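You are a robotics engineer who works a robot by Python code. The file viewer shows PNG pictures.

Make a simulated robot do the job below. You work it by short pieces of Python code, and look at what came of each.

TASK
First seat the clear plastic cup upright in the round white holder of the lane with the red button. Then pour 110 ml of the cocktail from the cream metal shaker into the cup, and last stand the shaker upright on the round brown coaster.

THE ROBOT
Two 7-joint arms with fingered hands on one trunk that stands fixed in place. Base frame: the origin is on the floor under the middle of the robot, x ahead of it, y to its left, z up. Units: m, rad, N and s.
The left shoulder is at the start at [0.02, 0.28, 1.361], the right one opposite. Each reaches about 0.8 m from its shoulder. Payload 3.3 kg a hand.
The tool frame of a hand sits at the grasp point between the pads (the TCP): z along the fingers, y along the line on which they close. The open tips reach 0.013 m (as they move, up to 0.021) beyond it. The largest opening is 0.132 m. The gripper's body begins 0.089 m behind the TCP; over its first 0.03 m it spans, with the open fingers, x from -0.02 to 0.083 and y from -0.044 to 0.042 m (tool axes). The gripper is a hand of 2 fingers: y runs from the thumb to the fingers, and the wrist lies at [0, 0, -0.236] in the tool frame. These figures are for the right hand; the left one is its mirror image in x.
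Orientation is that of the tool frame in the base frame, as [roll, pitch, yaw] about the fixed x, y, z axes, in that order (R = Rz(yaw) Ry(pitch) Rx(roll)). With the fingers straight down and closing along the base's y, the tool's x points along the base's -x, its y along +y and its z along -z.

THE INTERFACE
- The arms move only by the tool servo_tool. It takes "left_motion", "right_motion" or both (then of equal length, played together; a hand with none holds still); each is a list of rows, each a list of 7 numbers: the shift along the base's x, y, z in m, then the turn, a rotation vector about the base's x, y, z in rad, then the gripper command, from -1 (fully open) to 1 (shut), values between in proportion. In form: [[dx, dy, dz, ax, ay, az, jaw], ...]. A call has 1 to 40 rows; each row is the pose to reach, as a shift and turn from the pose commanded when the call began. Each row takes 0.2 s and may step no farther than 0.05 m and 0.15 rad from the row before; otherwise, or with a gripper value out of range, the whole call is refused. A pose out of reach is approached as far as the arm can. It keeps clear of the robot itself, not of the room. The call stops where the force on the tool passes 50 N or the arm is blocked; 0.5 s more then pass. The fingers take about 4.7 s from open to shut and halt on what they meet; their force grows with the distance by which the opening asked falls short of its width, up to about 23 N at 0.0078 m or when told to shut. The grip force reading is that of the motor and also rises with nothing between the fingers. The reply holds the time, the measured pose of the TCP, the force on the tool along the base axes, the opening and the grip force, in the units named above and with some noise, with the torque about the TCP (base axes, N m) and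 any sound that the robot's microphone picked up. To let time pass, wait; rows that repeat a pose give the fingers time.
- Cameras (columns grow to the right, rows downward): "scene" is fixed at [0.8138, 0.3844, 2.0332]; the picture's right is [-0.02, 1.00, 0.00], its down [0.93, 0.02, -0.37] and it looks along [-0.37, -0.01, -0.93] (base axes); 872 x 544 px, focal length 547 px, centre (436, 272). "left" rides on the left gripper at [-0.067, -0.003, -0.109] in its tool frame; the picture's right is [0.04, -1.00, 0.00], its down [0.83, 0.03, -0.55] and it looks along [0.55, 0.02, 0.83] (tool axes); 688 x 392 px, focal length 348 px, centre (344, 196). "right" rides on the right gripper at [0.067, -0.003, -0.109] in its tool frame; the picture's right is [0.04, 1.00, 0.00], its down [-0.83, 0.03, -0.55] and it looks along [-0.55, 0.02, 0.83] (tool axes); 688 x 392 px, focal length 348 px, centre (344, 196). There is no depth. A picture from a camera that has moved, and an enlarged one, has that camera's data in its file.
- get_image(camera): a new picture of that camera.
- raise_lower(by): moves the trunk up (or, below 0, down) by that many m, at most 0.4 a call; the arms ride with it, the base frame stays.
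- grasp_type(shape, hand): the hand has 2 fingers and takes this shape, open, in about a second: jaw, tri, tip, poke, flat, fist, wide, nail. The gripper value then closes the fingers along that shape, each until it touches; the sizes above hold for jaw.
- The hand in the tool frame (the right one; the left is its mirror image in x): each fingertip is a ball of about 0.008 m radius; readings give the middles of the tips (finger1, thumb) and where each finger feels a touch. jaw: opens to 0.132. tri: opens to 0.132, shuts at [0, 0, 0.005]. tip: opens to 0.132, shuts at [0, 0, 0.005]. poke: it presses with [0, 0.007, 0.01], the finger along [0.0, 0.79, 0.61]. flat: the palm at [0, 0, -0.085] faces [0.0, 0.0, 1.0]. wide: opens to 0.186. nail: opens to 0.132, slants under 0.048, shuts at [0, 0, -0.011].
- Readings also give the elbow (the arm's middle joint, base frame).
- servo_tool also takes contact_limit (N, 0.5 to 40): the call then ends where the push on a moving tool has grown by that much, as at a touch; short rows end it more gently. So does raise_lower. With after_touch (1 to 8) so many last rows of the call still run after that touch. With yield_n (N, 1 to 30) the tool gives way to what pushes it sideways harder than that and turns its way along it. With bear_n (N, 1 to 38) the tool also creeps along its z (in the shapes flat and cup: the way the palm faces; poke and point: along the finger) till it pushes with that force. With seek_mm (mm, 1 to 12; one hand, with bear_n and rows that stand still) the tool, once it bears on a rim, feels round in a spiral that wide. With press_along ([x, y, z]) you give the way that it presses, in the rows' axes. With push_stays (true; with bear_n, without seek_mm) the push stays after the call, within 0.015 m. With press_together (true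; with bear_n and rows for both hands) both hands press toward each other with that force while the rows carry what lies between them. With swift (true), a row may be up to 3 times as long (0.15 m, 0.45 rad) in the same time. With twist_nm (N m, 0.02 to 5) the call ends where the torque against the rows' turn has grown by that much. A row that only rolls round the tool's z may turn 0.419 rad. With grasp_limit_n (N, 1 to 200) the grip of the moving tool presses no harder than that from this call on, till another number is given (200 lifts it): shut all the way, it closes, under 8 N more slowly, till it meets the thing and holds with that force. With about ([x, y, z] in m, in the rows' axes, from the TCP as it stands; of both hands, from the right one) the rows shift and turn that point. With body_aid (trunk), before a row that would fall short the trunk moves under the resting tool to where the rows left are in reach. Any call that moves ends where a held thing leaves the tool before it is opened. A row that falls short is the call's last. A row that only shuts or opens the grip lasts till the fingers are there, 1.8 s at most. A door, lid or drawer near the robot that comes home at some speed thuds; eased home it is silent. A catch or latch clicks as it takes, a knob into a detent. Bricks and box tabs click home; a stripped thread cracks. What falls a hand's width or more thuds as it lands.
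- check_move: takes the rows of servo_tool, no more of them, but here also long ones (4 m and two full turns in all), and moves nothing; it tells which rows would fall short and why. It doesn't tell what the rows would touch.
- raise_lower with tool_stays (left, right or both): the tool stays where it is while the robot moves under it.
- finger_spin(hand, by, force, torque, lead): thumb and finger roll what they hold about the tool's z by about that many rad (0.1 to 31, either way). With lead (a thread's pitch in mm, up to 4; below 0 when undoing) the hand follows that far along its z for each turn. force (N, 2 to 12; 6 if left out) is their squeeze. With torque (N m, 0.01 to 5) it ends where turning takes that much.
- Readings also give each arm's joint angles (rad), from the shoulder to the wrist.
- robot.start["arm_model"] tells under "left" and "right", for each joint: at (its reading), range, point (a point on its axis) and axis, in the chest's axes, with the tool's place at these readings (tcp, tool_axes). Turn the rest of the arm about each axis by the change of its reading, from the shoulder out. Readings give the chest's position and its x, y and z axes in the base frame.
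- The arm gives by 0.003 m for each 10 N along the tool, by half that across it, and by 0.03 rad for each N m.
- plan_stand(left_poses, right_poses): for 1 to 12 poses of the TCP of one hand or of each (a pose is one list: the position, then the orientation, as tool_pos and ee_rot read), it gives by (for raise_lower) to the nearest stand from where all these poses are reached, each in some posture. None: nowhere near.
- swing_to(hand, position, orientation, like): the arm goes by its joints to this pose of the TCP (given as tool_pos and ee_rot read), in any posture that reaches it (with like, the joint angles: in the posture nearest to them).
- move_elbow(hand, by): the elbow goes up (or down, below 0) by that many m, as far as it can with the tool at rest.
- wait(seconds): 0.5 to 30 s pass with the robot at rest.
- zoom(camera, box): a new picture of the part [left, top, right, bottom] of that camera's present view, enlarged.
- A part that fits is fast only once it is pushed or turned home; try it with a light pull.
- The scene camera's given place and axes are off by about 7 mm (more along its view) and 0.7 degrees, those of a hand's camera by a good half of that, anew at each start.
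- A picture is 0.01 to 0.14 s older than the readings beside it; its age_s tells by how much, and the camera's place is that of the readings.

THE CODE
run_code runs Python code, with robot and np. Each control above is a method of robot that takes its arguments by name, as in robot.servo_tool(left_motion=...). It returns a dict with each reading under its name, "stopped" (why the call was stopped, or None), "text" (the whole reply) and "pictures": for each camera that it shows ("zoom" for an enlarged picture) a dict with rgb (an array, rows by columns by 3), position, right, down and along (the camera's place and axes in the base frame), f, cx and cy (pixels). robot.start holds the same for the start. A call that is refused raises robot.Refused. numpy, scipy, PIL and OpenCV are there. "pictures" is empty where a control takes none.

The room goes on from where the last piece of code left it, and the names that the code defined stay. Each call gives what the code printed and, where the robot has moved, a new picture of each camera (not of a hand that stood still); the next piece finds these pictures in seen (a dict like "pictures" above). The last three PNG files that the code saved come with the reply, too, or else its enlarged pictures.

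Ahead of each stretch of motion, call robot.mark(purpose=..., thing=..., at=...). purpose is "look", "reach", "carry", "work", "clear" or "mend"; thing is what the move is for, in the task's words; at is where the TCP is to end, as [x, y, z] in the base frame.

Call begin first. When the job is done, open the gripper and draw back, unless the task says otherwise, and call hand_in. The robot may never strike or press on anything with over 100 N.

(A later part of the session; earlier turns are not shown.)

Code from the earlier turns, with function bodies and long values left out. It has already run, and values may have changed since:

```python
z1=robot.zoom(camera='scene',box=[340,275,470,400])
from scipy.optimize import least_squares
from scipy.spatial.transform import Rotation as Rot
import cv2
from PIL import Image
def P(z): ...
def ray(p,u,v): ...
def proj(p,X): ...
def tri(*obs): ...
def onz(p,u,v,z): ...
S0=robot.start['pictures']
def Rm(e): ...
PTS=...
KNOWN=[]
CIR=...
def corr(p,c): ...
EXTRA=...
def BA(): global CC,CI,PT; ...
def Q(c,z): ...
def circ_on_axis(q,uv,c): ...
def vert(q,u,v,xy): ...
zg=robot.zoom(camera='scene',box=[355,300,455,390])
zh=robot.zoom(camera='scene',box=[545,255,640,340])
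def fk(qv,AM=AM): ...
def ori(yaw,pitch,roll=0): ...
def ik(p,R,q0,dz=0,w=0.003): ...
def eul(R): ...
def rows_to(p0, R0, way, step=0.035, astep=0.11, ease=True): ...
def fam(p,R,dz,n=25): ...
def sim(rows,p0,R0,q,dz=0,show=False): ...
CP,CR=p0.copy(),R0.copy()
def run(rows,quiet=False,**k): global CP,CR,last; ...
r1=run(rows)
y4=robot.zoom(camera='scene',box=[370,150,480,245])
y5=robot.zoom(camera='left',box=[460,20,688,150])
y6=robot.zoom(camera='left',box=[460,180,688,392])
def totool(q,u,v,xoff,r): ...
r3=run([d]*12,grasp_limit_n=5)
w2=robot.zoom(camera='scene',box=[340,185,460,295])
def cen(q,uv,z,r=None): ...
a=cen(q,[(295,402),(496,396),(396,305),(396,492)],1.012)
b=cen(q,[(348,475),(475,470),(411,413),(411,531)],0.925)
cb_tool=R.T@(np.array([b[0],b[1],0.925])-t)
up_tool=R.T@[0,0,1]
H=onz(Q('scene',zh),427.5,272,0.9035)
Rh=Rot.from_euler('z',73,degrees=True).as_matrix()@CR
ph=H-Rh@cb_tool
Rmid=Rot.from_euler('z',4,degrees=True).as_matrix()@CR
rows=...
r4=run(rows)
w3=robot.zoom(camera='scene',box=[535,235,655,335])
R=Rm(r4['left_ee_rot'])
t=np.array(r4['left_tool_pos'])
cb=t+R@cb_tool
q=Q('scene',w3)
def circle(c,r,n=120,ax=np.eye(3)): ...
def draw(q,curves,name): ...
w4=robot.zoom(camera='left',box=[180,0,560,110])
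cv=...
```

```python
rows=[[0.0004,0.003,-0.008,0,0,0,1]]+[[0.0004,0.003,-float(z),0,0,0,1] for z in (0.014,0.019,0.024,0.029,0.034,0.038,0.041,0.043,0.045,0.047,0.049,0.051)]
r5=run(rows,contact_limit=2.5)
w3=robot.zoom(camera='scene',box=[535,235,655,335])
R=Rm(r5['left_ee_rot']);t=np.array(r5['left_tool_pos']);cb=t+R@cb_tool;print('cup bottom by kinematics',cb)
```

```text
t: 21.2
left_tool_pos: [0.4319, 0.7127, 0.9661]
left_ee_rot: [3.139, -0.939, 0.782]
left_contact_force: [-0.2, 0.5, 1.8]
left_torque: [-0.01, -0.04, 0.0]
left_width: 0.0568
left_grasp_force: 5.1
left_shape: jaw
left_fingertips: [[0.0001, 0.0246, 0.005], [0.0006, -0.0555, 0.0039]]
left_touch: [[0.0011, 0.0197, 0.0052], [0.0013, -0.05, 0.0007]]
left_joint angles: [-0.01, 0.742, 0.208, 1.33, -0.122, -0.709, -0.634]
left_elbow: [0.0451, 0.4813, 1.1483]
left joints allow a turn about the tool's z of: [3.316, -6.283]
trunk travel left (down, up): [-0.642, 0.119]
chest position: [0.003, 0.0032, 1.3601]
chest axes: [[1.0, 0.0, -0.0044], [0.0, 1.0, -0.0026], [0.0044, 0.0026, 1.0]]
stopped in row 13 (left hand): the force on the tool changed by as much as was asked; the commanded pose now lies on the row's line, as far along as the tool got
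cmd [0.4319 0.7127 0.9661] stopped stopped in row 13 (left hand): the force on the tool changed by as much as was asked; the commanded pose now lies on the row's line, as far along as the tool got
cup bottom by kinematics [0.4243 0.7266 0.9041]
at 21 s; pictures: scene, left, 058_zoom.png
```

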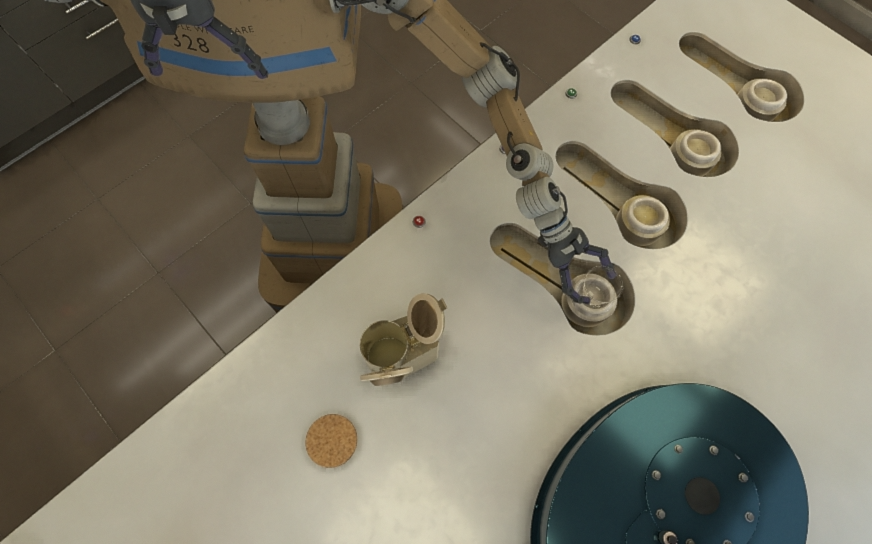

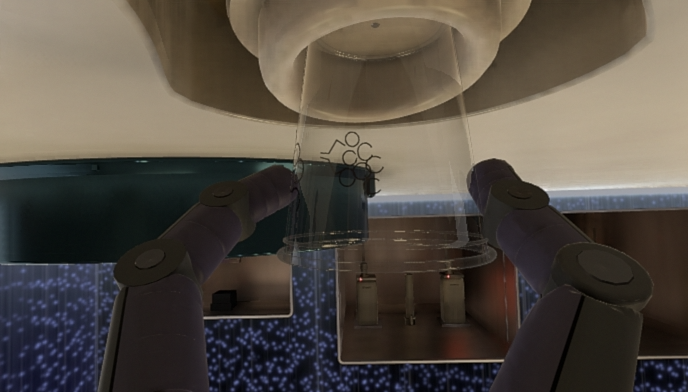

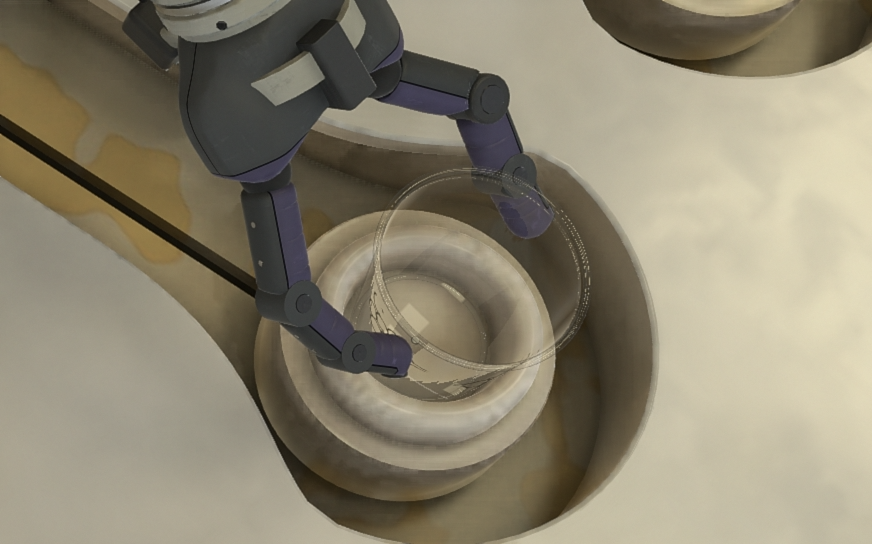

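```python
LP5=seen['left']
robot.mark(purpose='clear',thing='clear plastic cup',at=[0.385,0.66,1.06])
r6=run([[0,0,0,0,0,0,-1]]*2)
w5=robot.zoom(camera='left',box=[220,0,540,290])
w6=robot.zoom(camera='scene',box=[545,250,645,335])
```

```text
t: 22.7
left_tool_pos: [0.432, 0.7128, 0.9656]
left_ee_rot: [3.14, -0.939, 0.781]
left_contact_force: [-0.8, 0.1, 0.1]
left_mean force: [-0.23, 0.0, 0.11]
left_torque: [0.02, 0.03, 0.03]
left_width: 0.1317
left_grasp_force: 0.0
left_shape: jaw
left_fingertips: [[0.0004, 0.0742, 0.0049], [-0.0002, -0.0749, 0.0053]]
left_joint angles: [-0.01, 0.742, 0.208, 1.33, -0.12, -0.709, -0.634]
left_elbow: [0.0451, 0.4813, 1.1483]
left joints allow a turn about the tool's z of: [3.316, -6.283]
trunk travel left (down, up): [-0.642, 0.119]
chest position: [0.0032, 0.0034, 1.3601]
chest axes: [[1.0, 0.0, -0.0045], [0.0, 1.0, -0.0028], [0.0045, 0.0028, 1.0]]
cmd [0.4319 0.7127 0.9661] stopped None
at 23 s; pictures: scene, left, 061_zoom.png, 062_zoom.png
```

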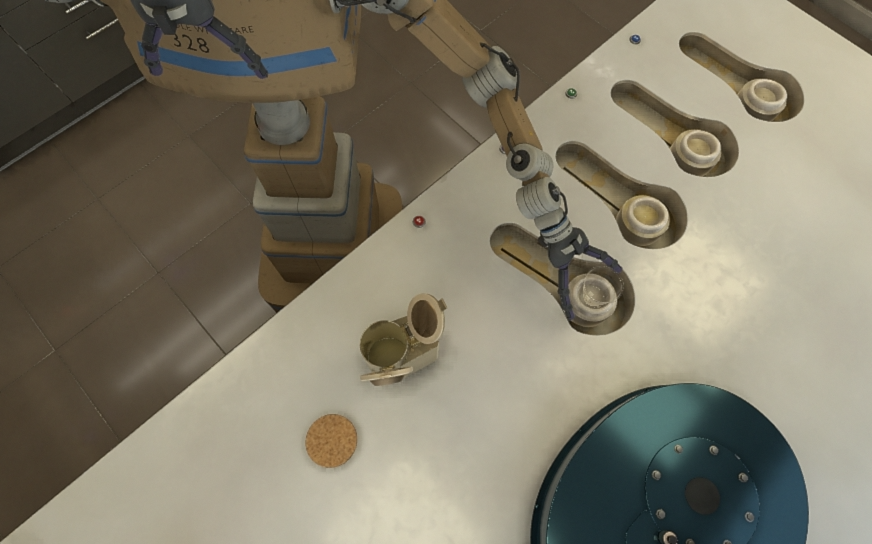

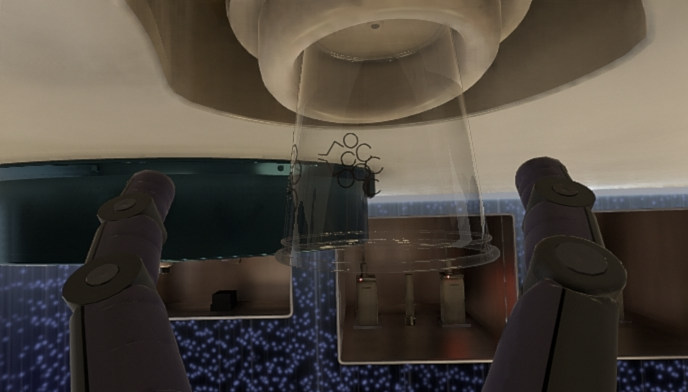

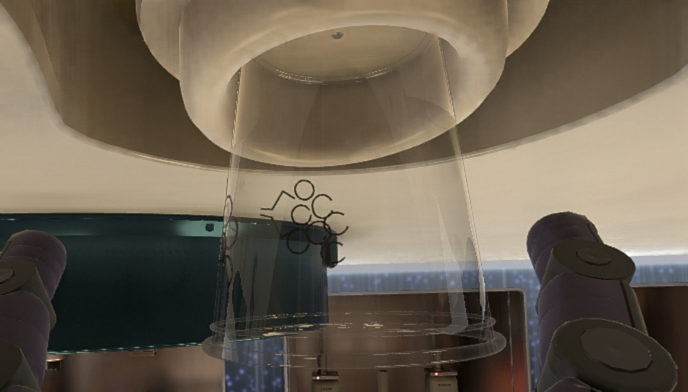

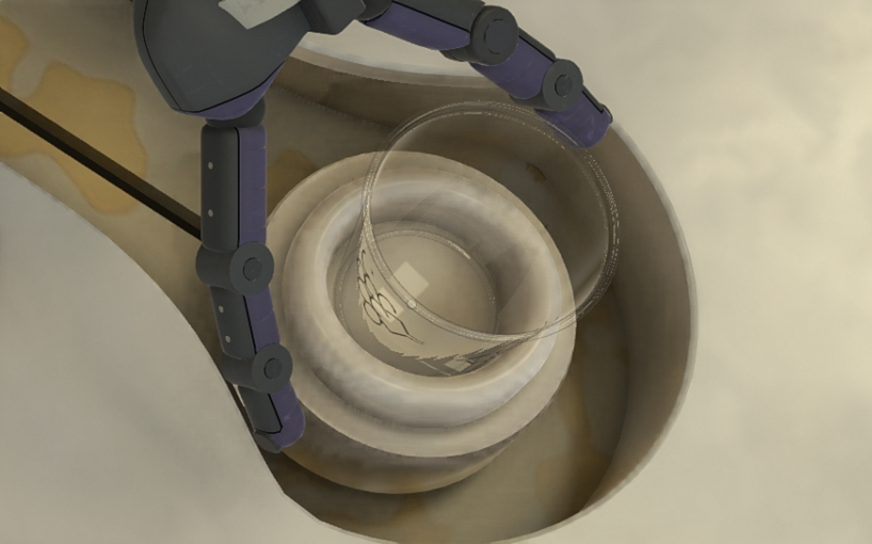

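```python
PTS['dot4']=[('scene',P(zh),427.5,272),('left',P(w5),337,35)]
CIR['rim3']=([0.426,0.726,0.991,0.041],[('scene',P(w6),[(360,210),(621,232),(480,100),(503,342)]),('left',P(w5),[(202,346),(507,341),(350,367)])])
EXTRA.append(lambda pt,ci:[(pt['dot4'][2]-pt['dot3'][2])/0.0005,(ci['rim3'][3]-ci['cuprim'][3])/0.0003])
R=Rm(r1['left_ee_rot']);t=np.array(r1['left_tool_pos'])
for f,uv in zip(r1['left_fingertips'],[(214,213),(497,488)]): KNOWN.append(('scene',P(y4),t+R@np.array(f),uv,0.0015))
BA()
ZT=CI['cupbot'][2];SC=CI['shrim'][:2].copy()
q=Q('left',y5);foot=[onz(q,*uv,ZT)[:2]-SC for uv in ((97,168),(320,54),(368,43),(545,72))]
q=Q('scene',zg);foot+=[onz(q,*uv,1.046)[:2]-SC for uv in ((640,256),(631,282),(409,397))]
for f in foot: print(f,np.degrees(np.arctan2(f[1],f[0])).round(1),np.linalg.norm(f).round(4))
print('lid1 tab',tri((Q('scene',z1),609,122),(Q('left',y6),651,344)))
print('chest corner',[onz(Q('scene',S0['scene']),355,90,z) for z in (1.05,1.15,1.25)])
s1=robot.zoom(camera='scene',box=[340,275,470,400])
print(np.abs(P(s1)['rgb'].astype(float)-P(z1)['rgb']).mean())
```

```text
cost 25.406569909084574 68 max 1.2494374729841098
scene [ 0.0026 -0.0027  0.0003 -0.0075  0.006  -0.0072] [0.0029 0.0029 0.0021 0.0028 0.0025 0.002 ]
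left [ 0.001  -0.0006 -0.0031  0.0002 -0.0002 -0.0026] [0.0009 0.0014 0.0008 0.0025 0.0022 0.0024]
right [ 0.0005 -0.002  -0.0007  0.0042 -0.0033 -0.0018] [0.0016 0.0019 0.0021 0.0029 0.0027 0.003 ]
btn [0.2639 0.343  0.9295] [0.0008 0.0006 0.0019]
green [-0.1024  0.7079  0.9295] [0.0021 0.0018 0.0019]
slotA [0.2931 0.5371 0.8581] [0.0018 0.0011 0.005 ]
slotB [0.2996 0.5331 0.8594] [0.0017 0.001  0.0048]
dot3 [0.2257 0.8637 0.9043] [0.0012 0.0016 0.0015]
dot2 [0.0373 1.013  0.9043] [0.0016 0.0023 0.0016]
stain [0.3348 0.6039 0.858 ] [0.0009 0.001  0.0026]
dot4 [0.4261 0.7241 0.9043] [0.0008 0.001  0.0015]
cuprim [0.3407 0.2884 1.0118 0.0411] [0.0006 0.0005 0.0011 0.0002]
cupbot [0.3406 0.2884 0.9246 0.0278] [0.0007 0.0005 0.0012 0.0002]
shrim [0.5835 0.2965 1.081  0.043 ] [0.0009 0.0008 0.0016 0.0003]
coaster [0.7413 0.1918 0.9285 0.0497] [0.0014 0.0011 0.002  0.0003]
rim2 [0.3983 0.2848 1.0119 0.0413] [0.0007 0.0005 0.0011 0.0002]
bot2 [0.3983 0.285  0.9246 0.0278] [0.0007 0.0005 0.0012 0.0002]
rim3 [0.4268 0.7251 0.9926 0.0412] [0.0009 0.0009 0.0012 0.0002]
[-0.045  -0.0089] -168.8 0.0459
[-0.0755  0.0607] 141.2 0.0969
[-0.0727  0.0703] 135.9 0.1011
[-0.0175  0.0977] 100.2 0.0993
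[-0.0134  0.0971] 97.9 0.098
[-0.0053  0.0945] 93.2 0.0947
[0.0318 0.0288] 42.2 0.0429
lid1 tab (array([0.531 , 0.4008, 1.1623]), [np.float64(0.0003), np.float64(0.0003)])
chest corner [array([0.0077, 0.1942, 1.05  ]), array([0.0894, 0.2138, 1.15  ]), array([0.171 , 0.2334, 1.25  ])]
2.3107039260658393
at 23 s; pictures: 064_zoom.png
```

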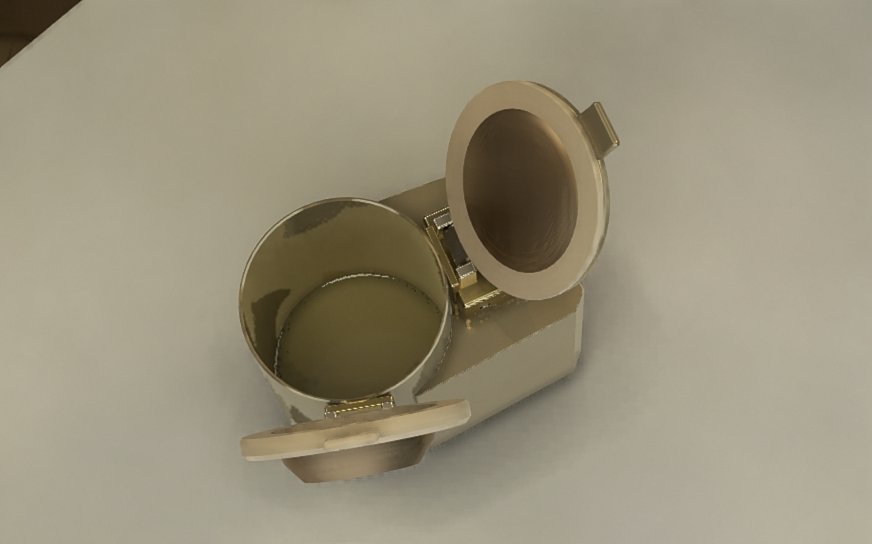

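```python
q=Q('scene',w2)
for n,uv,xo in (('base',(394,170),0),('base',(520,231),0),('pip',(305,247),.012),('pip',(545,354),.012),('dip',(294,327),.010),('dip',(502,420),.010)): print(n,totool(q,*uv,xo,r3))
def Rz(d): return Rot.from_euler('z',d,degrees=True).as_matrix()
def Rx(d): return Rot.from_euler('x',d,degrees=True).as_matrix()
# shaker frame: origin bottom centre, x = away from block (hand direction), y = left, z up
RS0=Rz(-62.8);PS0=np.array([SC[0],SC[1],ZT])
ALPHA=18
Rts=ori(0,ALPHA,180);pts_=np.array([-0.031,0,0.086])-0.005*Rts[:,2]
def tool_of(ps,Rs): return ps+Rs@pts_,Rs@Rts
pgs,Rgs=tool_of(PS0,RS0);print(pgs)
pres=pgs+RS0@[-0.10,0,0.015]
q=np.array(r6['left_joint angles'])
pA=np.array([0.385,0.665,1.05])
rowsA=rows_to(CP,CR,[(CP+[-0.03,-0.018,0.035],CR,-1,0.025),(pA,ori(40,33,180),-1),([0.46,0.55,1.06],ori(-10,27,180),-1)])
q=sim(rowsA,CP,CR,q,0,True)
pB=np.array([0.46,0.55,1.06]);RB=ori(-10,27,180)
DZ=-0.2
for dz in np.linspace(0,DZ,8): q,e=ik(pB,RB,q,dz)
print('lowered',q)
q=sim(rows_to(pB,RB,[(pres,Rgs,-1),(pgs,Rgs,-1)]),pB,RB,q,DZ,True)
CUP=np.array([0.4265,0.7247]);ZRIM=0.9935
LIP=np.array([0,-0.043,0.1564])
def pour_pose(psi,th,h,back):
    Rs=Rz(psi)@Rx(th);L=np.array([CUP[0],CUP[1],ZRIM+h])+Rz(psi)@[0,back,0]
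    return tool_of(L-Rs@LIP,Rs)
print('pour')
way=[(pgs+[0,0,0.06],Rgs,1),tool_of(np.array([0.50,0.58,1.04]),Rz(-10))+(1,),pour_pose(30,0,0.20,0.03)+(1,),pour_pose(30,45,0.13,0.03)+(1,),pour_pose(30,70,0.035,0.02)+(1,),pour_pose(30,86,0.02,0.02)+(1,)]
q=sim(rows_to(pgs,Rgs,way,astep=0.2,step=0.05),pgs,Rgs,q,DZ,True)
```

```text
base [ 0.      0.0302 -0.0895]
base [ 0.     -0.0286 -0.091 ]
pip [ 0.012   0.0488 -0.0463]
pip [ 0.012  -0.0615 -0.0535]
dip [ 0.01    0.0407 -0.0127]
dip [ 0.01   -0.056  -0.0195]
[0.5671 0.3283 1.0121]
[0.427 0.71  0.972] [-0.03  0.74  0.23  1.35 -0.14 -0.72 -0.62] 0.0 [0.04 0.48 1.15]
[0.417 0.704 0.983] [-0.1   0.74  0.28  1.45 -0.17 -0.77 -0.6 ] 0.0 [0.03 0.48 1.15]
[0.402 0.695 1.   ] [-0.18  0.73  0.36  1.58 -0.22 -0.83 -0.56] 0.0 [0.01 0.48 1.15]
[0.393 0.678 1.028] [-0.28  0.72  0.46  1.74 -0.29 -0.87 -0.53] 0.0 [-0.01  0.48  1.15]
[0.387 0.662 1.05 ] [-0.35  0.71  0.55  1.85 -0.38 -0.86 -0.5 ] 0.0 [-0.03  0.48  1.16]
[0.396 0.648 1.051] [-0.37  0.73  0.57  1.85 -0.44 -0.76 -0.49] 0.0 [-0.03  0.49  1.16]
[0.405 0.634 1.053] [-0.39  0.74  0.58  1.84 -0.49 -0.65 -0.5 ] 0.0 [-0.03  0.49  1.16]
[0.414 0.62  1.054] [-0.39  0.77  0.58  1.81 -0.53 -0.54 -0.52] 0.0 [-0.03  0.49  1.17]
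[0.423 0.606 1.055] [-0.39  0.79  0.58  1.78 -0.57 -0.43 -0.54] 0.0 [-0.03  0.5   1.17]
[0.433 0.592 1.056] [-0.38  0.82  0.56  1.74 -0.6  -0.32 -0.57] 0.0 [-0.03  0.5   1.18]
[0.442 0.578 1.058] [-0.35  0.86  0.53  1.69 -0.64 -0.21 -0.61] 0.0 [-0.02  0.51  1.19]
[0.451 0.564 1.059] [-0.31  0.9   0.49  1.63 -0.67 -0.1  -0.65] 0.0 [-0.01  0.52  1.19]
[0.457 0.555 1.06 ] [-0.28  0.93  0.45  1.58 -0.69 -0.03 -0.68] 0.0 [0.   0.52 1.2 ]
[0.46 0.55 1.06] [-0.26  0.94  0.43  1.55 -0.7   0.01 -0.7 ] 0.0 [0.   0.52 1.2 ]
lowered [-0.2387  1.2724  0.8137  1.761  -1.083  -0.0091 -0.2   ]
[0.462 0.545 1.059] [-0.24  1.28  0.79  1.74 -1.06  0.03 -0.22] 0.0 [0.03 0.57 1.1 ]
[0.467 0.535 1.056] [-0.23  1.3   0.74  1.7  -1.02  0.11 -0.27] 0.0 [0.03 0.57 1.1 ]
[0.474 0.52  1.053] [-0.21  1.35  0.63  1.64 -0.94  0.25 -0.32] 0.0 [0.03 0.57 1.11]
[0.481 0.506 1.049] [-0.21  1.43  0.48  1.58 -0.81  0.4  -0.34] 0.0001 [0.04 0.57 1.13]
[0.487 0.491 1.045] [-0.32  1.57  0.36  1.52 -0.53  0.58 -0.27] 0.0001 [0.05 0.57 1.16]
[0.494 0.476 1.042] [-0.58  1.69  0.4   1.45 -0.24  0.74 -0.16] 0.0001 [0.07 0.57 1.19]
[0.501 0.461 1.038] [-0.83  1.79  0.51  1.35 -0.01  0.86 -0.08] 0.0001 [0.09 0.56 1.19]
[0.508 0.446 1.034] [-1.08  1.86  0.66  1.23  0.15  0.99 -0.02] 0.0001 [0.12 0.55 1.19]
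[0.515 0.431 1.031] [-1.12  1.96  0.53  1.15  0.49  1.03  0.19] 0.0088 [0.14 0.54 1.19]
[0.522 0.416 1.027] [-1.12  2.01  0.52  1.15  0.5   1.03  0.18] 0.0222 [0.15 0.54 1.2 ]
[0.537 0.387 1.022] [-1.12  2.09  0.43  1.18  0.62  0.92  0.27] 0.0231 [0.17 0.53 1.21]
[0.552 0.357 1.017] [-1.12  2.18  0.35  1.21  0.72  0.8   0.34] 0.0249 [0.19 0.51 1.21]
[0.562 0.338 1.014] [-1.12  2.25  0.3   1.22  0.77  0.72  0.37] 0.0267 [0.2  0.5  1.22]
[0.567 0.328 1.012] [-1.12  2.28  0.28  1.23  0.79  0.68  0.39] 0.0277 [0.21 0.5  1.22]
pour
[0.567 0.328 1.028] [-1.12  2.27  0.32  1.2   0.78  0.72  0.41] 0.0228 [0.21 0.5  1.22]
[0.567 0.328 1.061] [-1.12  2.25  0.43  1.14  0.73  0.83  0.45] 0.0142 [0.2  0.5  1.22]
[0.553 0.363 1.08 ] [-1.05  2.17  0.39  1.16  0.72  0.83  0.46] 0.0 [0.18 0.52 1.23]
[0.536 0.407 1.089] [-0.75  2.08  0.11  1.36  0.63  0.7   0.4 ] 0.0001 [0.14 0.53 1.25]
[0.518 0.452 1.099] [-0.44  2.06 -0.19  1.49  0.58  0.58  0.39] 0.0001 [0.1  0.54 1.27]
[0.5   0.497 1.108] [-0.2   2.09 -0.47  1.58  0.59  0.47  0.41] 0.0 [0.07 0.54 1.29]
[0.483 0.541 1.118] [-0.04  2.14 -0.67  1.63  0.59  0.37  0.46] 0.0 [0.05 0.53 1.3 ]
[0.465 0.586 1.128] [ 0.06  2.2  -0.82  1.67  0.58  0.27  0.51] 0.0 [0.03 0.53 1.32]
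[0.44  0.628 1.127] [ 0.14  2.24 -0.95  1.72  0.58  0.16  0.54] 0.0 [0.01 0.52 1.33]
[0.416 0.671 1.126] [ 0.18  2.28 -1.04  1.75  0.55  0.06  0.58] 0.0 [0.   0.52 1.33]
[0.392 0.713 1.126] [ 0.21  2.31 -1.1   1.75  0.5  -0.04  0.63] 0.0 [-0.    0.51  1.34]
[0.367 0.756 1.125] [ 0.21  2.32 -1.13  1.73  0.44 -0.14  0.7 ] 0.0 [-0.01  0.51  1.34]
[0.356 0.775 1.121] [ 0.16  2.33 -1.14  1.74  0.41 -0.22  0.63] 0.0 [0.   0.51 1.34]
[0.352 0.783 1.117] [ 0.1   2.34 -1.13  1.75  0.43 -0.31  0.47] 0.0 [0.01 0.51 1.35]
[0.347 0.791 1.112] [ 0.04  2.34 -1.13  1.77  0.45 -0.41  0.31] 0.0 [0.03 0.51 1.35]
[0.343 0.799 1.107] [-0.03  2.33 -1.14  1.77  0.48 -0.51  0.14] 0.0 [0.04 0.51 1.34]
[0.342 0.799 1.088] [-0.12  2.28 -1.12  1.79  0.55 -0.66 -0.07] 0.0 [0.05 0.52 1.33]
[0.345 0.795 1.061] [-0.25  2.2  -1.07  1.79  0.67 -0.82 -0.33] 0.0 [0.07 0.53 1.31]
[0.347 0.791 1.047] [-0.4   2.15 -1.    1.78  0.8  -0.95 -0.58] 0.0001 [0.09 0.54 1.29]
[0.349 0.788 1.05 ] [-0.49  2.16 -0.97  1.77  0.89 -1.02 -0.72] 0.0 [0.1  0.53 1.28]
[0.35  0.786 1.052] [-0.54  2.17 -0.96  1.77  0.93 -1.06 -0.79] 0.0 [0.11 0.53 1.28]
at 23 s; pictures: none, as the robot has not moved
```

```python
print(robot.check_move(left_motion=rowsA)['text'])
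robot.mark(purpose='clear',thing='clear plastic cup',at=[float(v) for v in pB])
r7=run(rowsA)
if r7['stopped'] is None:
    robot.mark(purpose='reach',thing='cream metal shaker',at=[float(v) for v in pgs])
    r8=robot.raise_lower(by=-0.18,tool_stays='left');print(r8['text'])
    rows=rows_to(CP,CR,[(pres,Rgs,-1),(pgs,Rgs,-1)])
    print(robot.check_move(left_motion=rows)['text'])
```

```text
every row is in reach
left fingertips at the last pose, as now bent (base frame): [[0.453, 0.476, 1.058], [0.478, 0.623, 1.058]]
t: 25.8
left_tool_pos: [0.4614, 0.5495, 1.0598]
left_ee_rot: [-3.134, -1.1, -0.178]
left_contact_force: [-0.5, -0.9, -0.1]
left_torque: [0.0, 0.01, -0.02]
left_width: 0.1317
left_grasp_force: 0.2
left_shape: jaw
left_fingertips: [[0.0004, 0.0742, 0.0049], [0.0007, -0.0748, 0.0045]]
left_joint angles: [-0.276, 0.942, 0.449, 1.593, -0.693, -0.009, -0.684]
left_elbow: [0.0002, 0.5231, 1.1988]
left joints allow a turn about the tool's z of: [2.793, -4.189]
trunk travel left (down, up): [-0.642, 0.119]
chest position: [0.003, 0.0036, 1.3601]
chest axes: [[1.0, 0.0001, -0.0044], [-0.0001, 1.0, -0.0029], [0.0044, 0.0029, 1.0]]
cmd [0.46 0.55 1.06] stopped None
t: 29.0
left_tool_pos: [0.4614, 0.5494, 1.0626]
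left_ee_rot: [-3.134, -1.1, -0.178]
left_contact_force: [1.0, 0.9, 0.3]
left_torque: [-0.02, -0.01, 0.03]
left_width: 0.1317
left_grasp_force: 0.1
left_shape: jaw
left_fingertips: [[0.0004, 0.0742, 0.0049], [0.0007, -0.0748, 0.0045]]
left_joint angles: [-0.272, 1.227, 0.862, 1.81, -1.068, -0.033, -0.213]
left_elbow: [0.0224, 0.5619, 1.0995]
right_tool_pos: [0.2775, 0.0579, 1.2373]
right_ee_rot: [-3.139, 0.0, 3.14]
right_contact_force: [-0.5, 0.2, -0.2]
right_torque: [-0.02, 0.01, 0.03]
right_width: 0.1318
right_grasp_force: 0.1
right_shape: jaw
right_fingertips: [[0.0001, 0.074, 0.0049], [0.0001, -0.074, 0.0047]]
right_joint angles: [2.902, -0.351, -2.253, 1.075, -0.061, 1.627, 2.445]
right_elbow: [0.1125, -0.1596, 1.4324]
trunk travel left (down, up): [-0.462, 0.299]
chest position: [0.0087, 0.0029, 1.181]
chest axes: [[0.9995, -0.0001, -0.0317], [0.0, 1.0, -0.0029], [0.0317, 0.0029, 0.9995]]
every row is in reach
left fingertips at the last pose, as now bent (base frame): [[0.504, 0.289, 1.012], [0.636, 0.359, 1.012]]
at 29 s; pictures: scene, right, left
```

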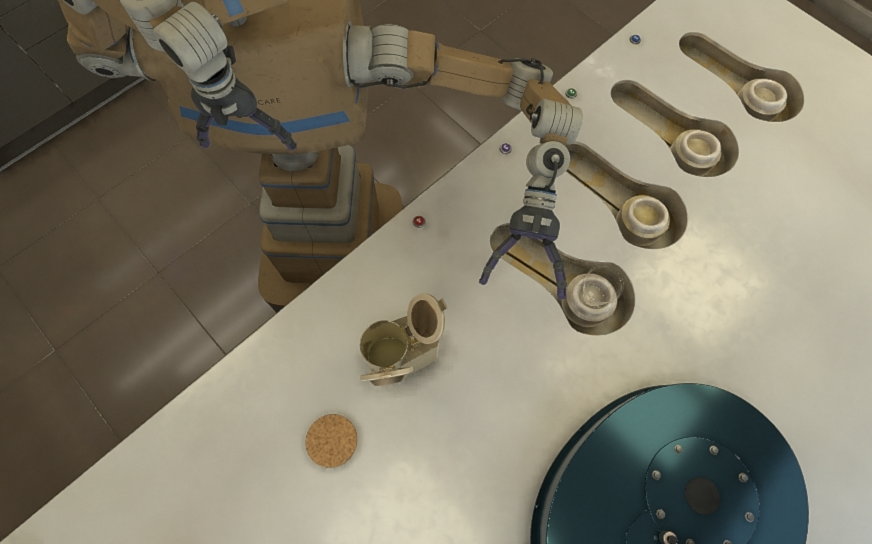

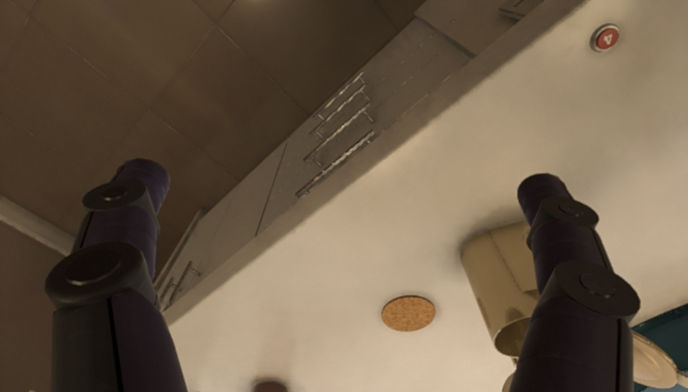

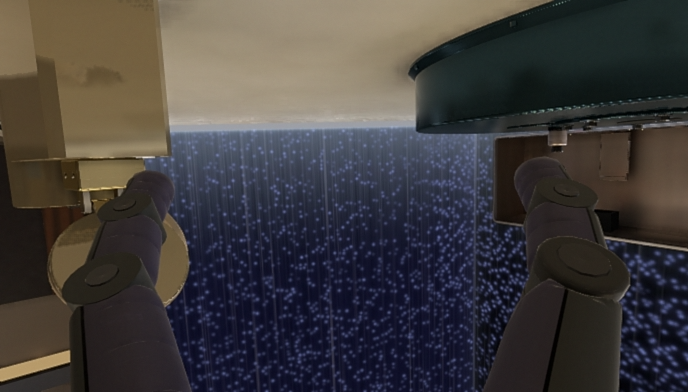

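```python
def hand_pts(open_=True):
    ch=np.array([[0,0.029,-0.09],[0,0.058,-0.05],[0,0.0705,-0.0177],[0,0.0745,0.005]]) if open_ else np.array([[0,0.029,-0.09],[0,0.06,-0.052],[0,0.054,-0.018],[0,0.05,0.005]])
    a=np.concatenate([np.linspace(ch[i],ch[i+1],6) for i in range(3)]);return np.concatenate([a,a*[1,-1,1]])
def d_block(X):
    Y=(X-PS0)@RS0
    d=np.maximum(np.abs(Y-[-0.047,0,0.06])-[0.047,0.041,0.061],0);return np.linalg.norm(d,axis=1)
pres=pgs+RS0@[-0.10,0,0.012]
rows=rows_to(CP,CR,[(pres,Rgs,-1)])
dm=[round(d_block(CP+r[:3]+hand_pts()@(Rot.from_rotvec(r[3:6]).as_matrix()@CR).T).min()-0.011,3) for r in rows];print(dm)
if min(dm)>0.015:
    r9=run(rows)
    s2=robot.zoom(camera='scene',box=[345,245,505,395])
```

```text
[np.float64(0.111), np.float64(0.104), np.float64(0.092), np.float64(0.082), np.float64(0.073), np.float64(0.065), np.float64(0.058), np.float64(0.051), np.float64(0.045), np.float64(0.041), np.float64(0.039)]
t: 32.6
left_tool_pos: [0.5217, 0.4173, 1.0237]
left_ee_rot: [3.131, -1.254, -1.08]
left_contact_force: [0.0, 0.4, 0.0]
left_torque: [0.03, 0.0, -0.01]
left_width: 0.1317
left_grasp_force: 0.2
left_shape: jaw
left_fingertips: [[0.0004, 0.0742, 0.0049], [0.0007, -0.0748, 0.0045]]
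left_joint angles: [1.566, 1.0, -1.588, 0.668, -1.066, 1.243, -1.086]
left_elbow: [0.2059, 0.5116, 1.1736]
left joints allow a turn about the tool's z of: [3.84, -4.363]
trunk travel left (down, up): [-0.462, 0.299]
chest position: [0.0109, 0.0037, 1.1783]
chest axes: [[0.9995, -0.0001, -0.0329], [0.0001, 1.0, -0.0029], [0.0329, 0.0029, 0.9995]]
cmd [0.5214 0.4172 1.0241] stopped None
at 33 s; pictures: scene, left, 071_zoom.png
```

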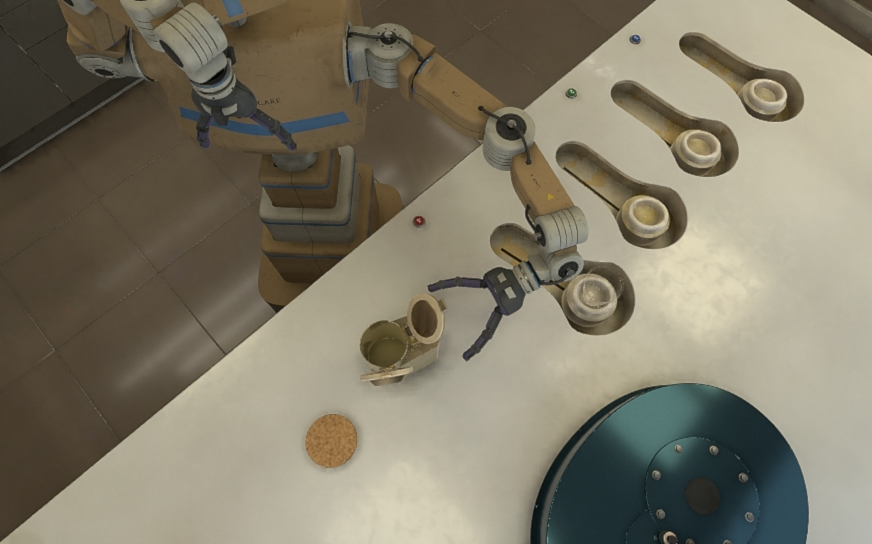

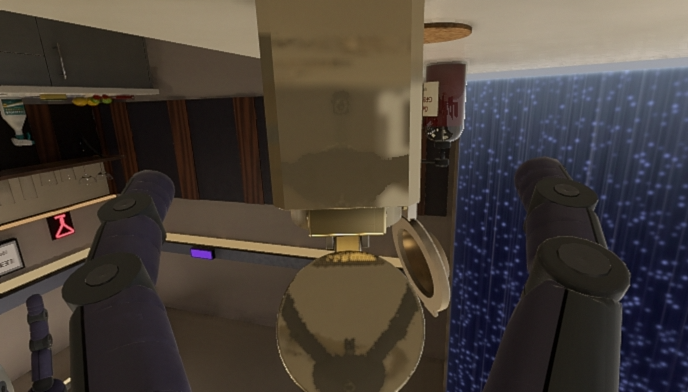

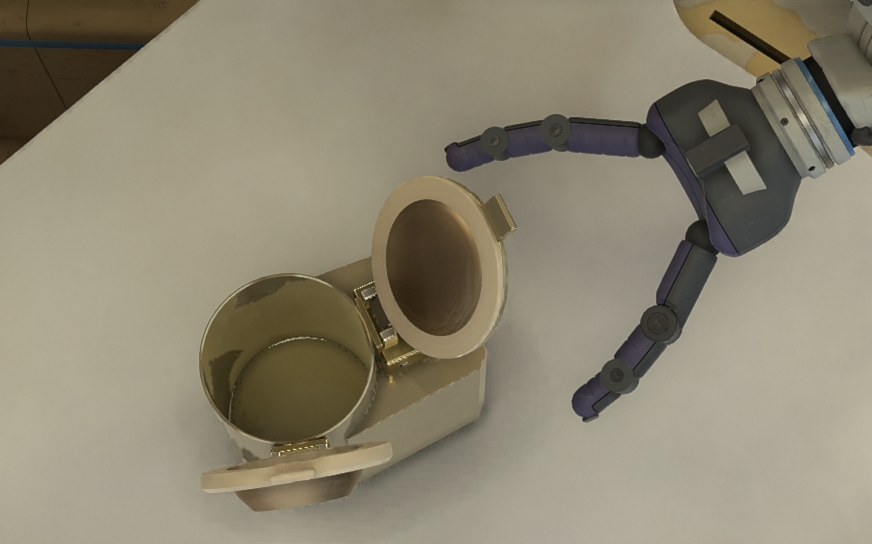

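```python
poly=np.array([[-0.012,0.0425],[-0.0877,0.039],[-0.0945,0.0316],[-0.0945,-0.0316],[-0.0877,-0.039],[-0.012,-0.0425]])
def shaker_curves(ps,Rs):
    top=np.concatenate([np.linspace(list(poly[i])+[0.1214],list(poly[i+1])+[0.1214],15) for i in range(5)])
    ver=np.concatenate([np.linspace(list(p)+[0],list(p)+[0.1214],25) for p in poly])
    return [(ps+top@Rs.T,(255,0,0)),(ps+ver@Rs.T,(0,255,0)),(ps+circle([0,0,0.1564],0.043,60)@Rs.T,(0,0,255))]
s3=robot.zoom(camera='left',box=[240,100,460,270])
draw(Q('left',s3),shaker_curves(PS0,RS0),'a.png');draw(Q('scene',s2),shaker_curves(PS0,RS0),'b.png')
g=robot.get_image(camera='left');print(g['text'])
tare=robot.wait(seconds=3);print(tare['text'])
```

```text
taken
t: 35.6
left_tool_pos: [0.5218, 0.4172, 1.0239]
left_ee_rot: [3.137, -1.254, -1.084]
left_contact_force: [0.8, -0.1, -0.3]
left_mean force: [-0.14, 0.04, -0.1]
left_torque: [0.01, 0.01, -0.01]
left_width: 0.1317
left_grasp_force: 0.0
left_shape: jaw
left_fingertips: [[0.0004, 0.0742, 0.0049], [0.0007, -0.0748, 0.0045]]
left_joint angles: [1.567, 1.0, -1.59, 0.668, -1.066, 1.244, -1.086]
left_elbow: [0.2059, 0.5116, 1.1736]
right_tool_pos: [0.2789, 0.0578, 1.2372]
right_ee_rot: [-3.138, -0.001, 3.142]
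right_contact_force: [-0.2, -0.3, 0.2]
right_mean force: [0.02, 0.14, 0.1]
right_torque: [0.02, -0.04, 0.0]
right_width: 0.1318
right_grasp_force: 0.2
right_shape: jaw
right_fingertips: [[0.0001, 0.074, 0.0049], [0.0001, -0.074, 0.0047]]
right_joint angles: [2.906, -0.351, -2.25, 1.079, -0.063, 1.625, 2.447]
right_elbow: [0.1142, -0.1577, 1.4323]
trunk travel left (down, up): [-0.462, 0.299]
chest position: [0.0109, 0.0037, 1.1783]
chest axes: [[0.9995, -0.0001, -0.0329], [0.0, 1.0, -0.0029], [0.0329, 0.0029, 0.9995]]
at 36 s; pictures: scene, a.png, b.png
```

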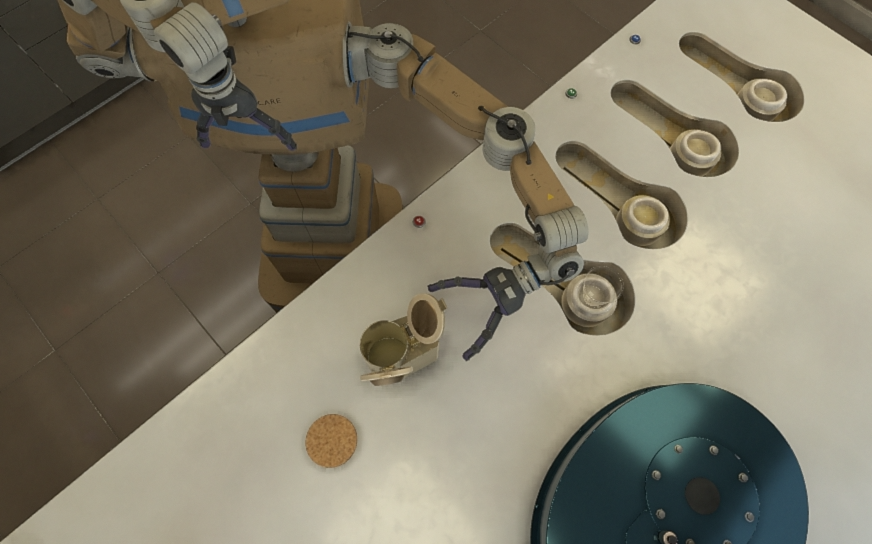

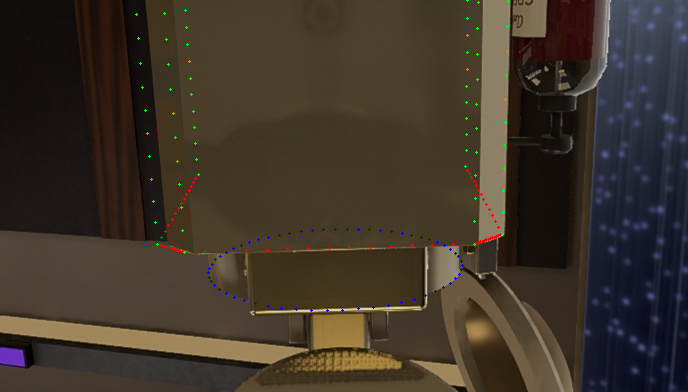

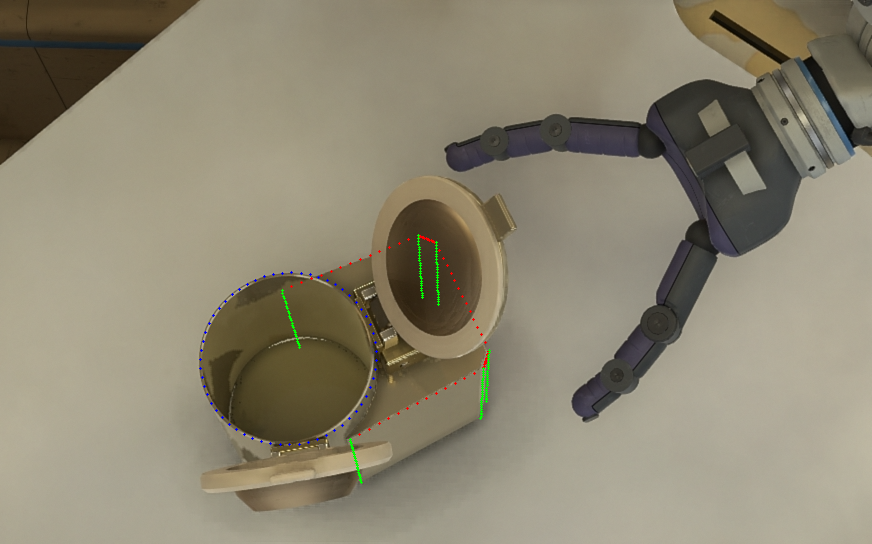

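```python
pgs2=pgs+RS0@[0,0.0007,0]
rows=rows_to(CP,CR,[(pgs2,Rgs,-0.7,0.022)])
robot.mark(purpose='reach',thing='cream metal shaker',at=[float(v) for v in pgs2])
r10=run(rows,grasp_limit_n=200)
print(RS0.T@(np.array(r10['left_tool_pos'])-pgs2))
s4=robot.zoom(camera='scene',box=[345,275,485,395])
```

```text
t: 38.2
left_tool_pos: [0.5686, 0.3265, 1.0134]
left_ee_rot: [3.136, -1.254, -1.086]
left_contact_force: [-0.2, 0.6, 0.1]
left_torque: [0.02, -0.01, 0.0]
left_width: 0.111
left_grasp_force: 0.1
left_shape: jaw
left_fingertips: [[0.0, 0.0645, 0.0061], [0.0001, -0.0651, 0.0054]]
left_joint angles: [1.344, 0.846, -1.038, 0.74, -1.185, 0.81, -1.093]
left_elbow: [0.2353, 0.4825, 1.1414]
left joints allow a turn about the tool's z of: [4.014, -4.363]
trunk travel left (down, up): [-0.462, 0.299]
chest position: [0.0107, 0.0028, 1.1791]
chest axes: [[0.9994, -0.0001, -0.0333], [0.0, 1.0, -0.0026], [0.0333, 0.0026, 0.9994]]
cmd [0.5677 0.3286 1.0121] stopped None
[ 0.0023 -0.0002  0.0013]
at 38 s; pictures: scene, left, 078_zoom.png
```

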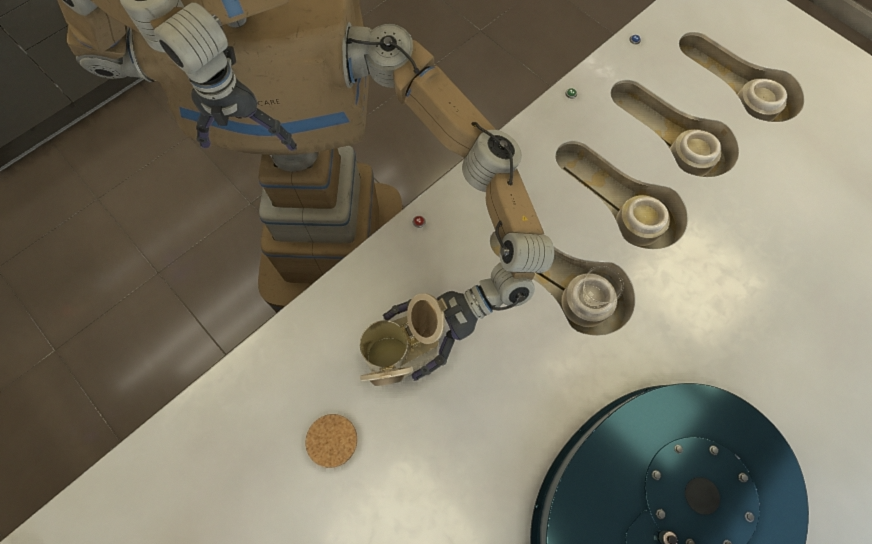

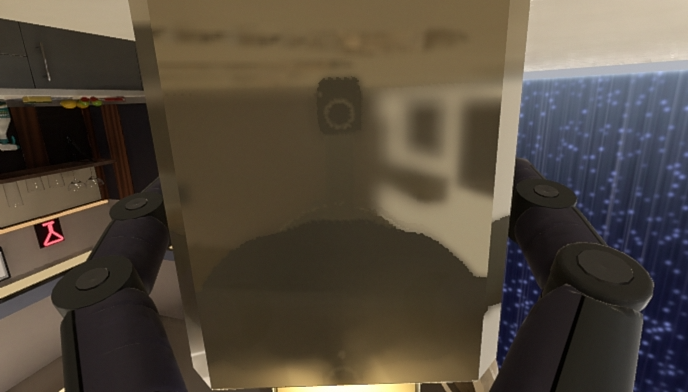

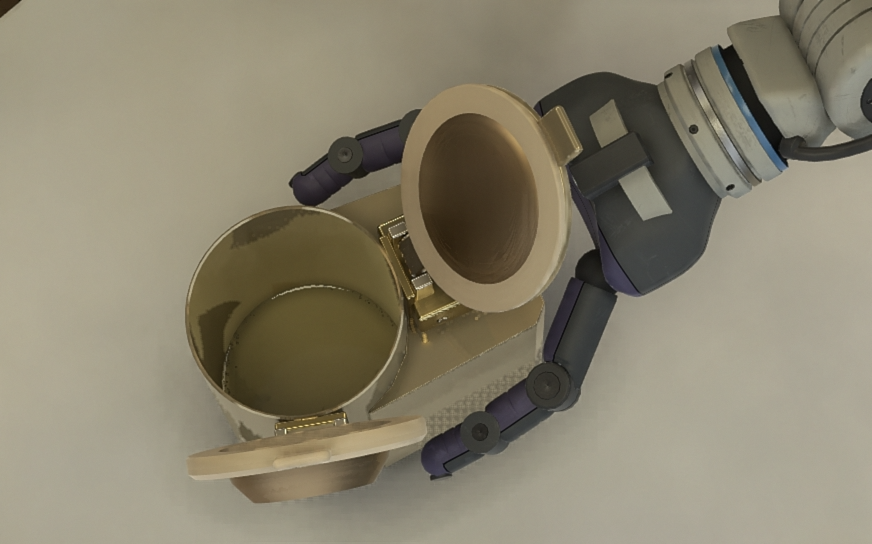

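```python
r11=run([[0,0,0,0,0,0,1]]*2)
s5=robot.zoom(camera='scene',box=[345,275,485,395])
```

```text
t: 40.5
left_tool_pos: [0.5683, 0.3265, 1.0132]
left_ee_rot: [3.136, -1.254, -1.086]
left_contact_force: [-1.2, -0.4, 0.8]
left_mean force: [-0.71, -0.09, 0.23]
left_torque: [0.01, 0.0, -0.07]
left_width: 0.0765
left_grasp_force: 22.7
left_shape: jaw
left_fingertips: [[-0.0003, 0.0477, 0.0048], [-0.0001, -0.0472, 0.0053]]
left_touch: [[0.0004, 0.0422, 0.006], [0.0003, -0.0424, 0.0047]]
left_joint angles: [1.346, 0.846, -1.04, 0.74, -1.185, 0.812, -1.093]
left_elbow: [0.2353, 0.4825, 1.1414]
left joints allow a turn about the tool's z of: [4.014, -4.363]
trunk travel left (down, up): [-0.462, 0.299]
chest position: [0.0104, 0.0027, 1.1791]
chest axes: [[0.9995, -0.0001, -0.0331], [0.0, 1.0, -0.0025], [0.0331, 0.0025, 0.9995]]
cmd [0.5677 0.3286 1.0121] stopped None
at 40 s; pictures: scene, left, 081_zoom.png
```

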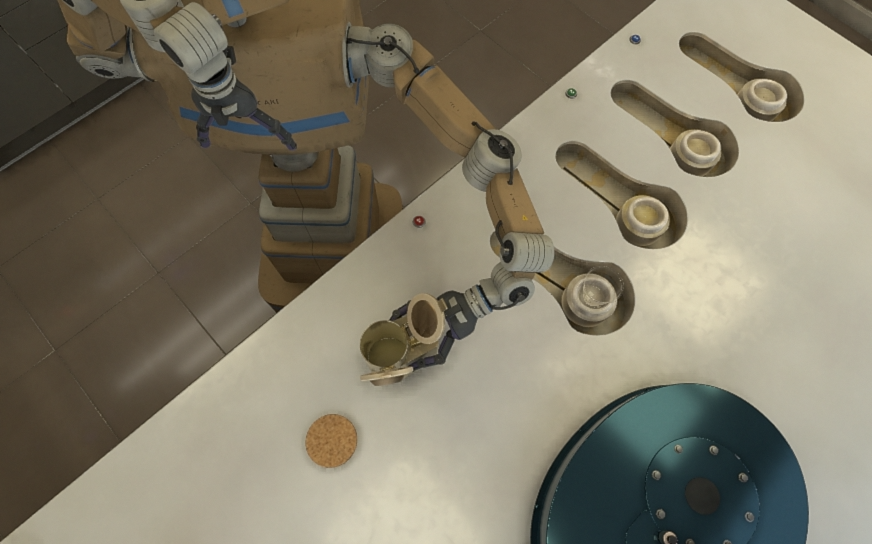

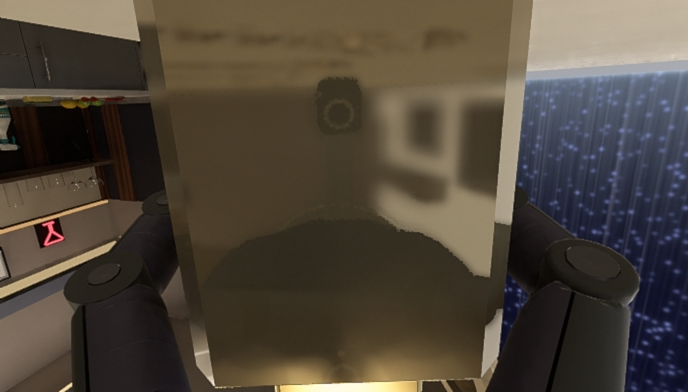

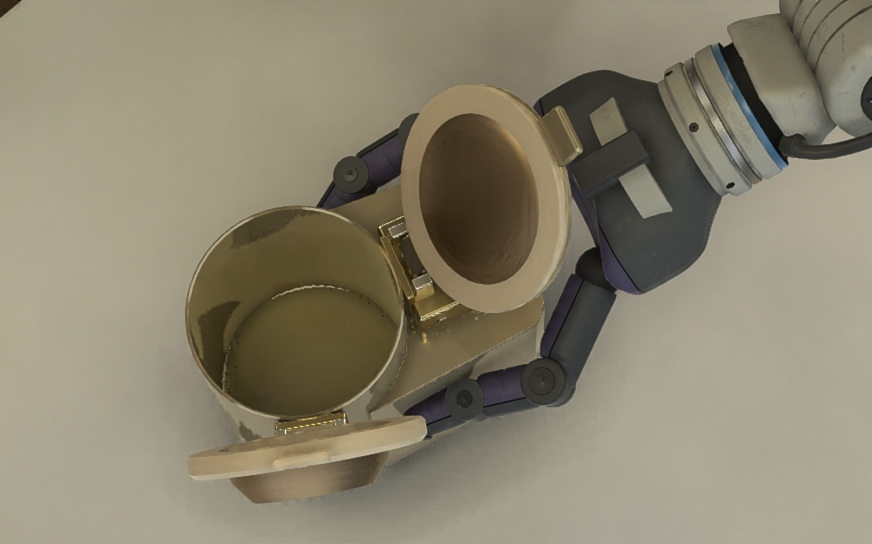

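```python
LG=seen['left']
R=Rm(r11['left_ee_rot']);t=np.array(r11['left_tool_pos'])
Rts=RS0.T@R;pts_=RS0.T@(t-PS0);print(pts_)
robot.mark(purpose='carry',thing='cream metal shaker',at=[float(v) for v in pour_pose(30,45,0.10,0.03)[0]])
r12=run([[0,0,z,0,0,0,1] for z in (0.003,0.007,0.012,0.018,0.025)])
s6=robot.zoom(camera='scene',box=[345,275,485,395])
def shaker_of(r):
    R=Rm(r['left_ee_rot']);t=np.array(r['left_tool_pos']);Rs=R@Rts.T;return t-Rs@pts_,Rs
draw(Q('scene',s6),shaker_curves(*shaker_of(r12)),'a.png')
```

```text
[-0.0336  0.0002  0.0886]
t: 41.9
left_tool_pos: [0.5696, 0.3286, 1.0387]
left_ee_rot: [3.135, -1.26, -1.085]
left_contact_force: [-0.8, 0.0, -6.4]
left_torque: [0.04, 0.04, -0.01]
left_width: 0.0765
left_grasp_force: 22.7
left_shape: jaw
left_fingertips: [[-0.0007, 0.0459, 0.0049], [-0.0001, -0.0472, 0.0053]]
left_touch: [[-0.0004, 0.0416, 0.0054], [0.0005, -0.0418, 0.0048]]
left_joint angles: [1.391, 0.86, -1.026, 0.766, -1.213, 0.792, -1.056]
left_elbow: [0.2317, 0.4825, 1.1485]
left joints allow a turn about the tool's z of: [3.491, -4.363]
trunk travel left (down, up): [-0.462, 0.299]
chest position: [0.0111, 0.0024, 1.179]
chest axes: [[0.9994, -0.0001, -0.0339], [0.0, 1.0, -0.0028], [0.0339, 0.0028, 0.9994]]
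cmd [0.5677 0.3286 1.0371] stopped None
at 42 s; pictures: scene, left, a.png
```

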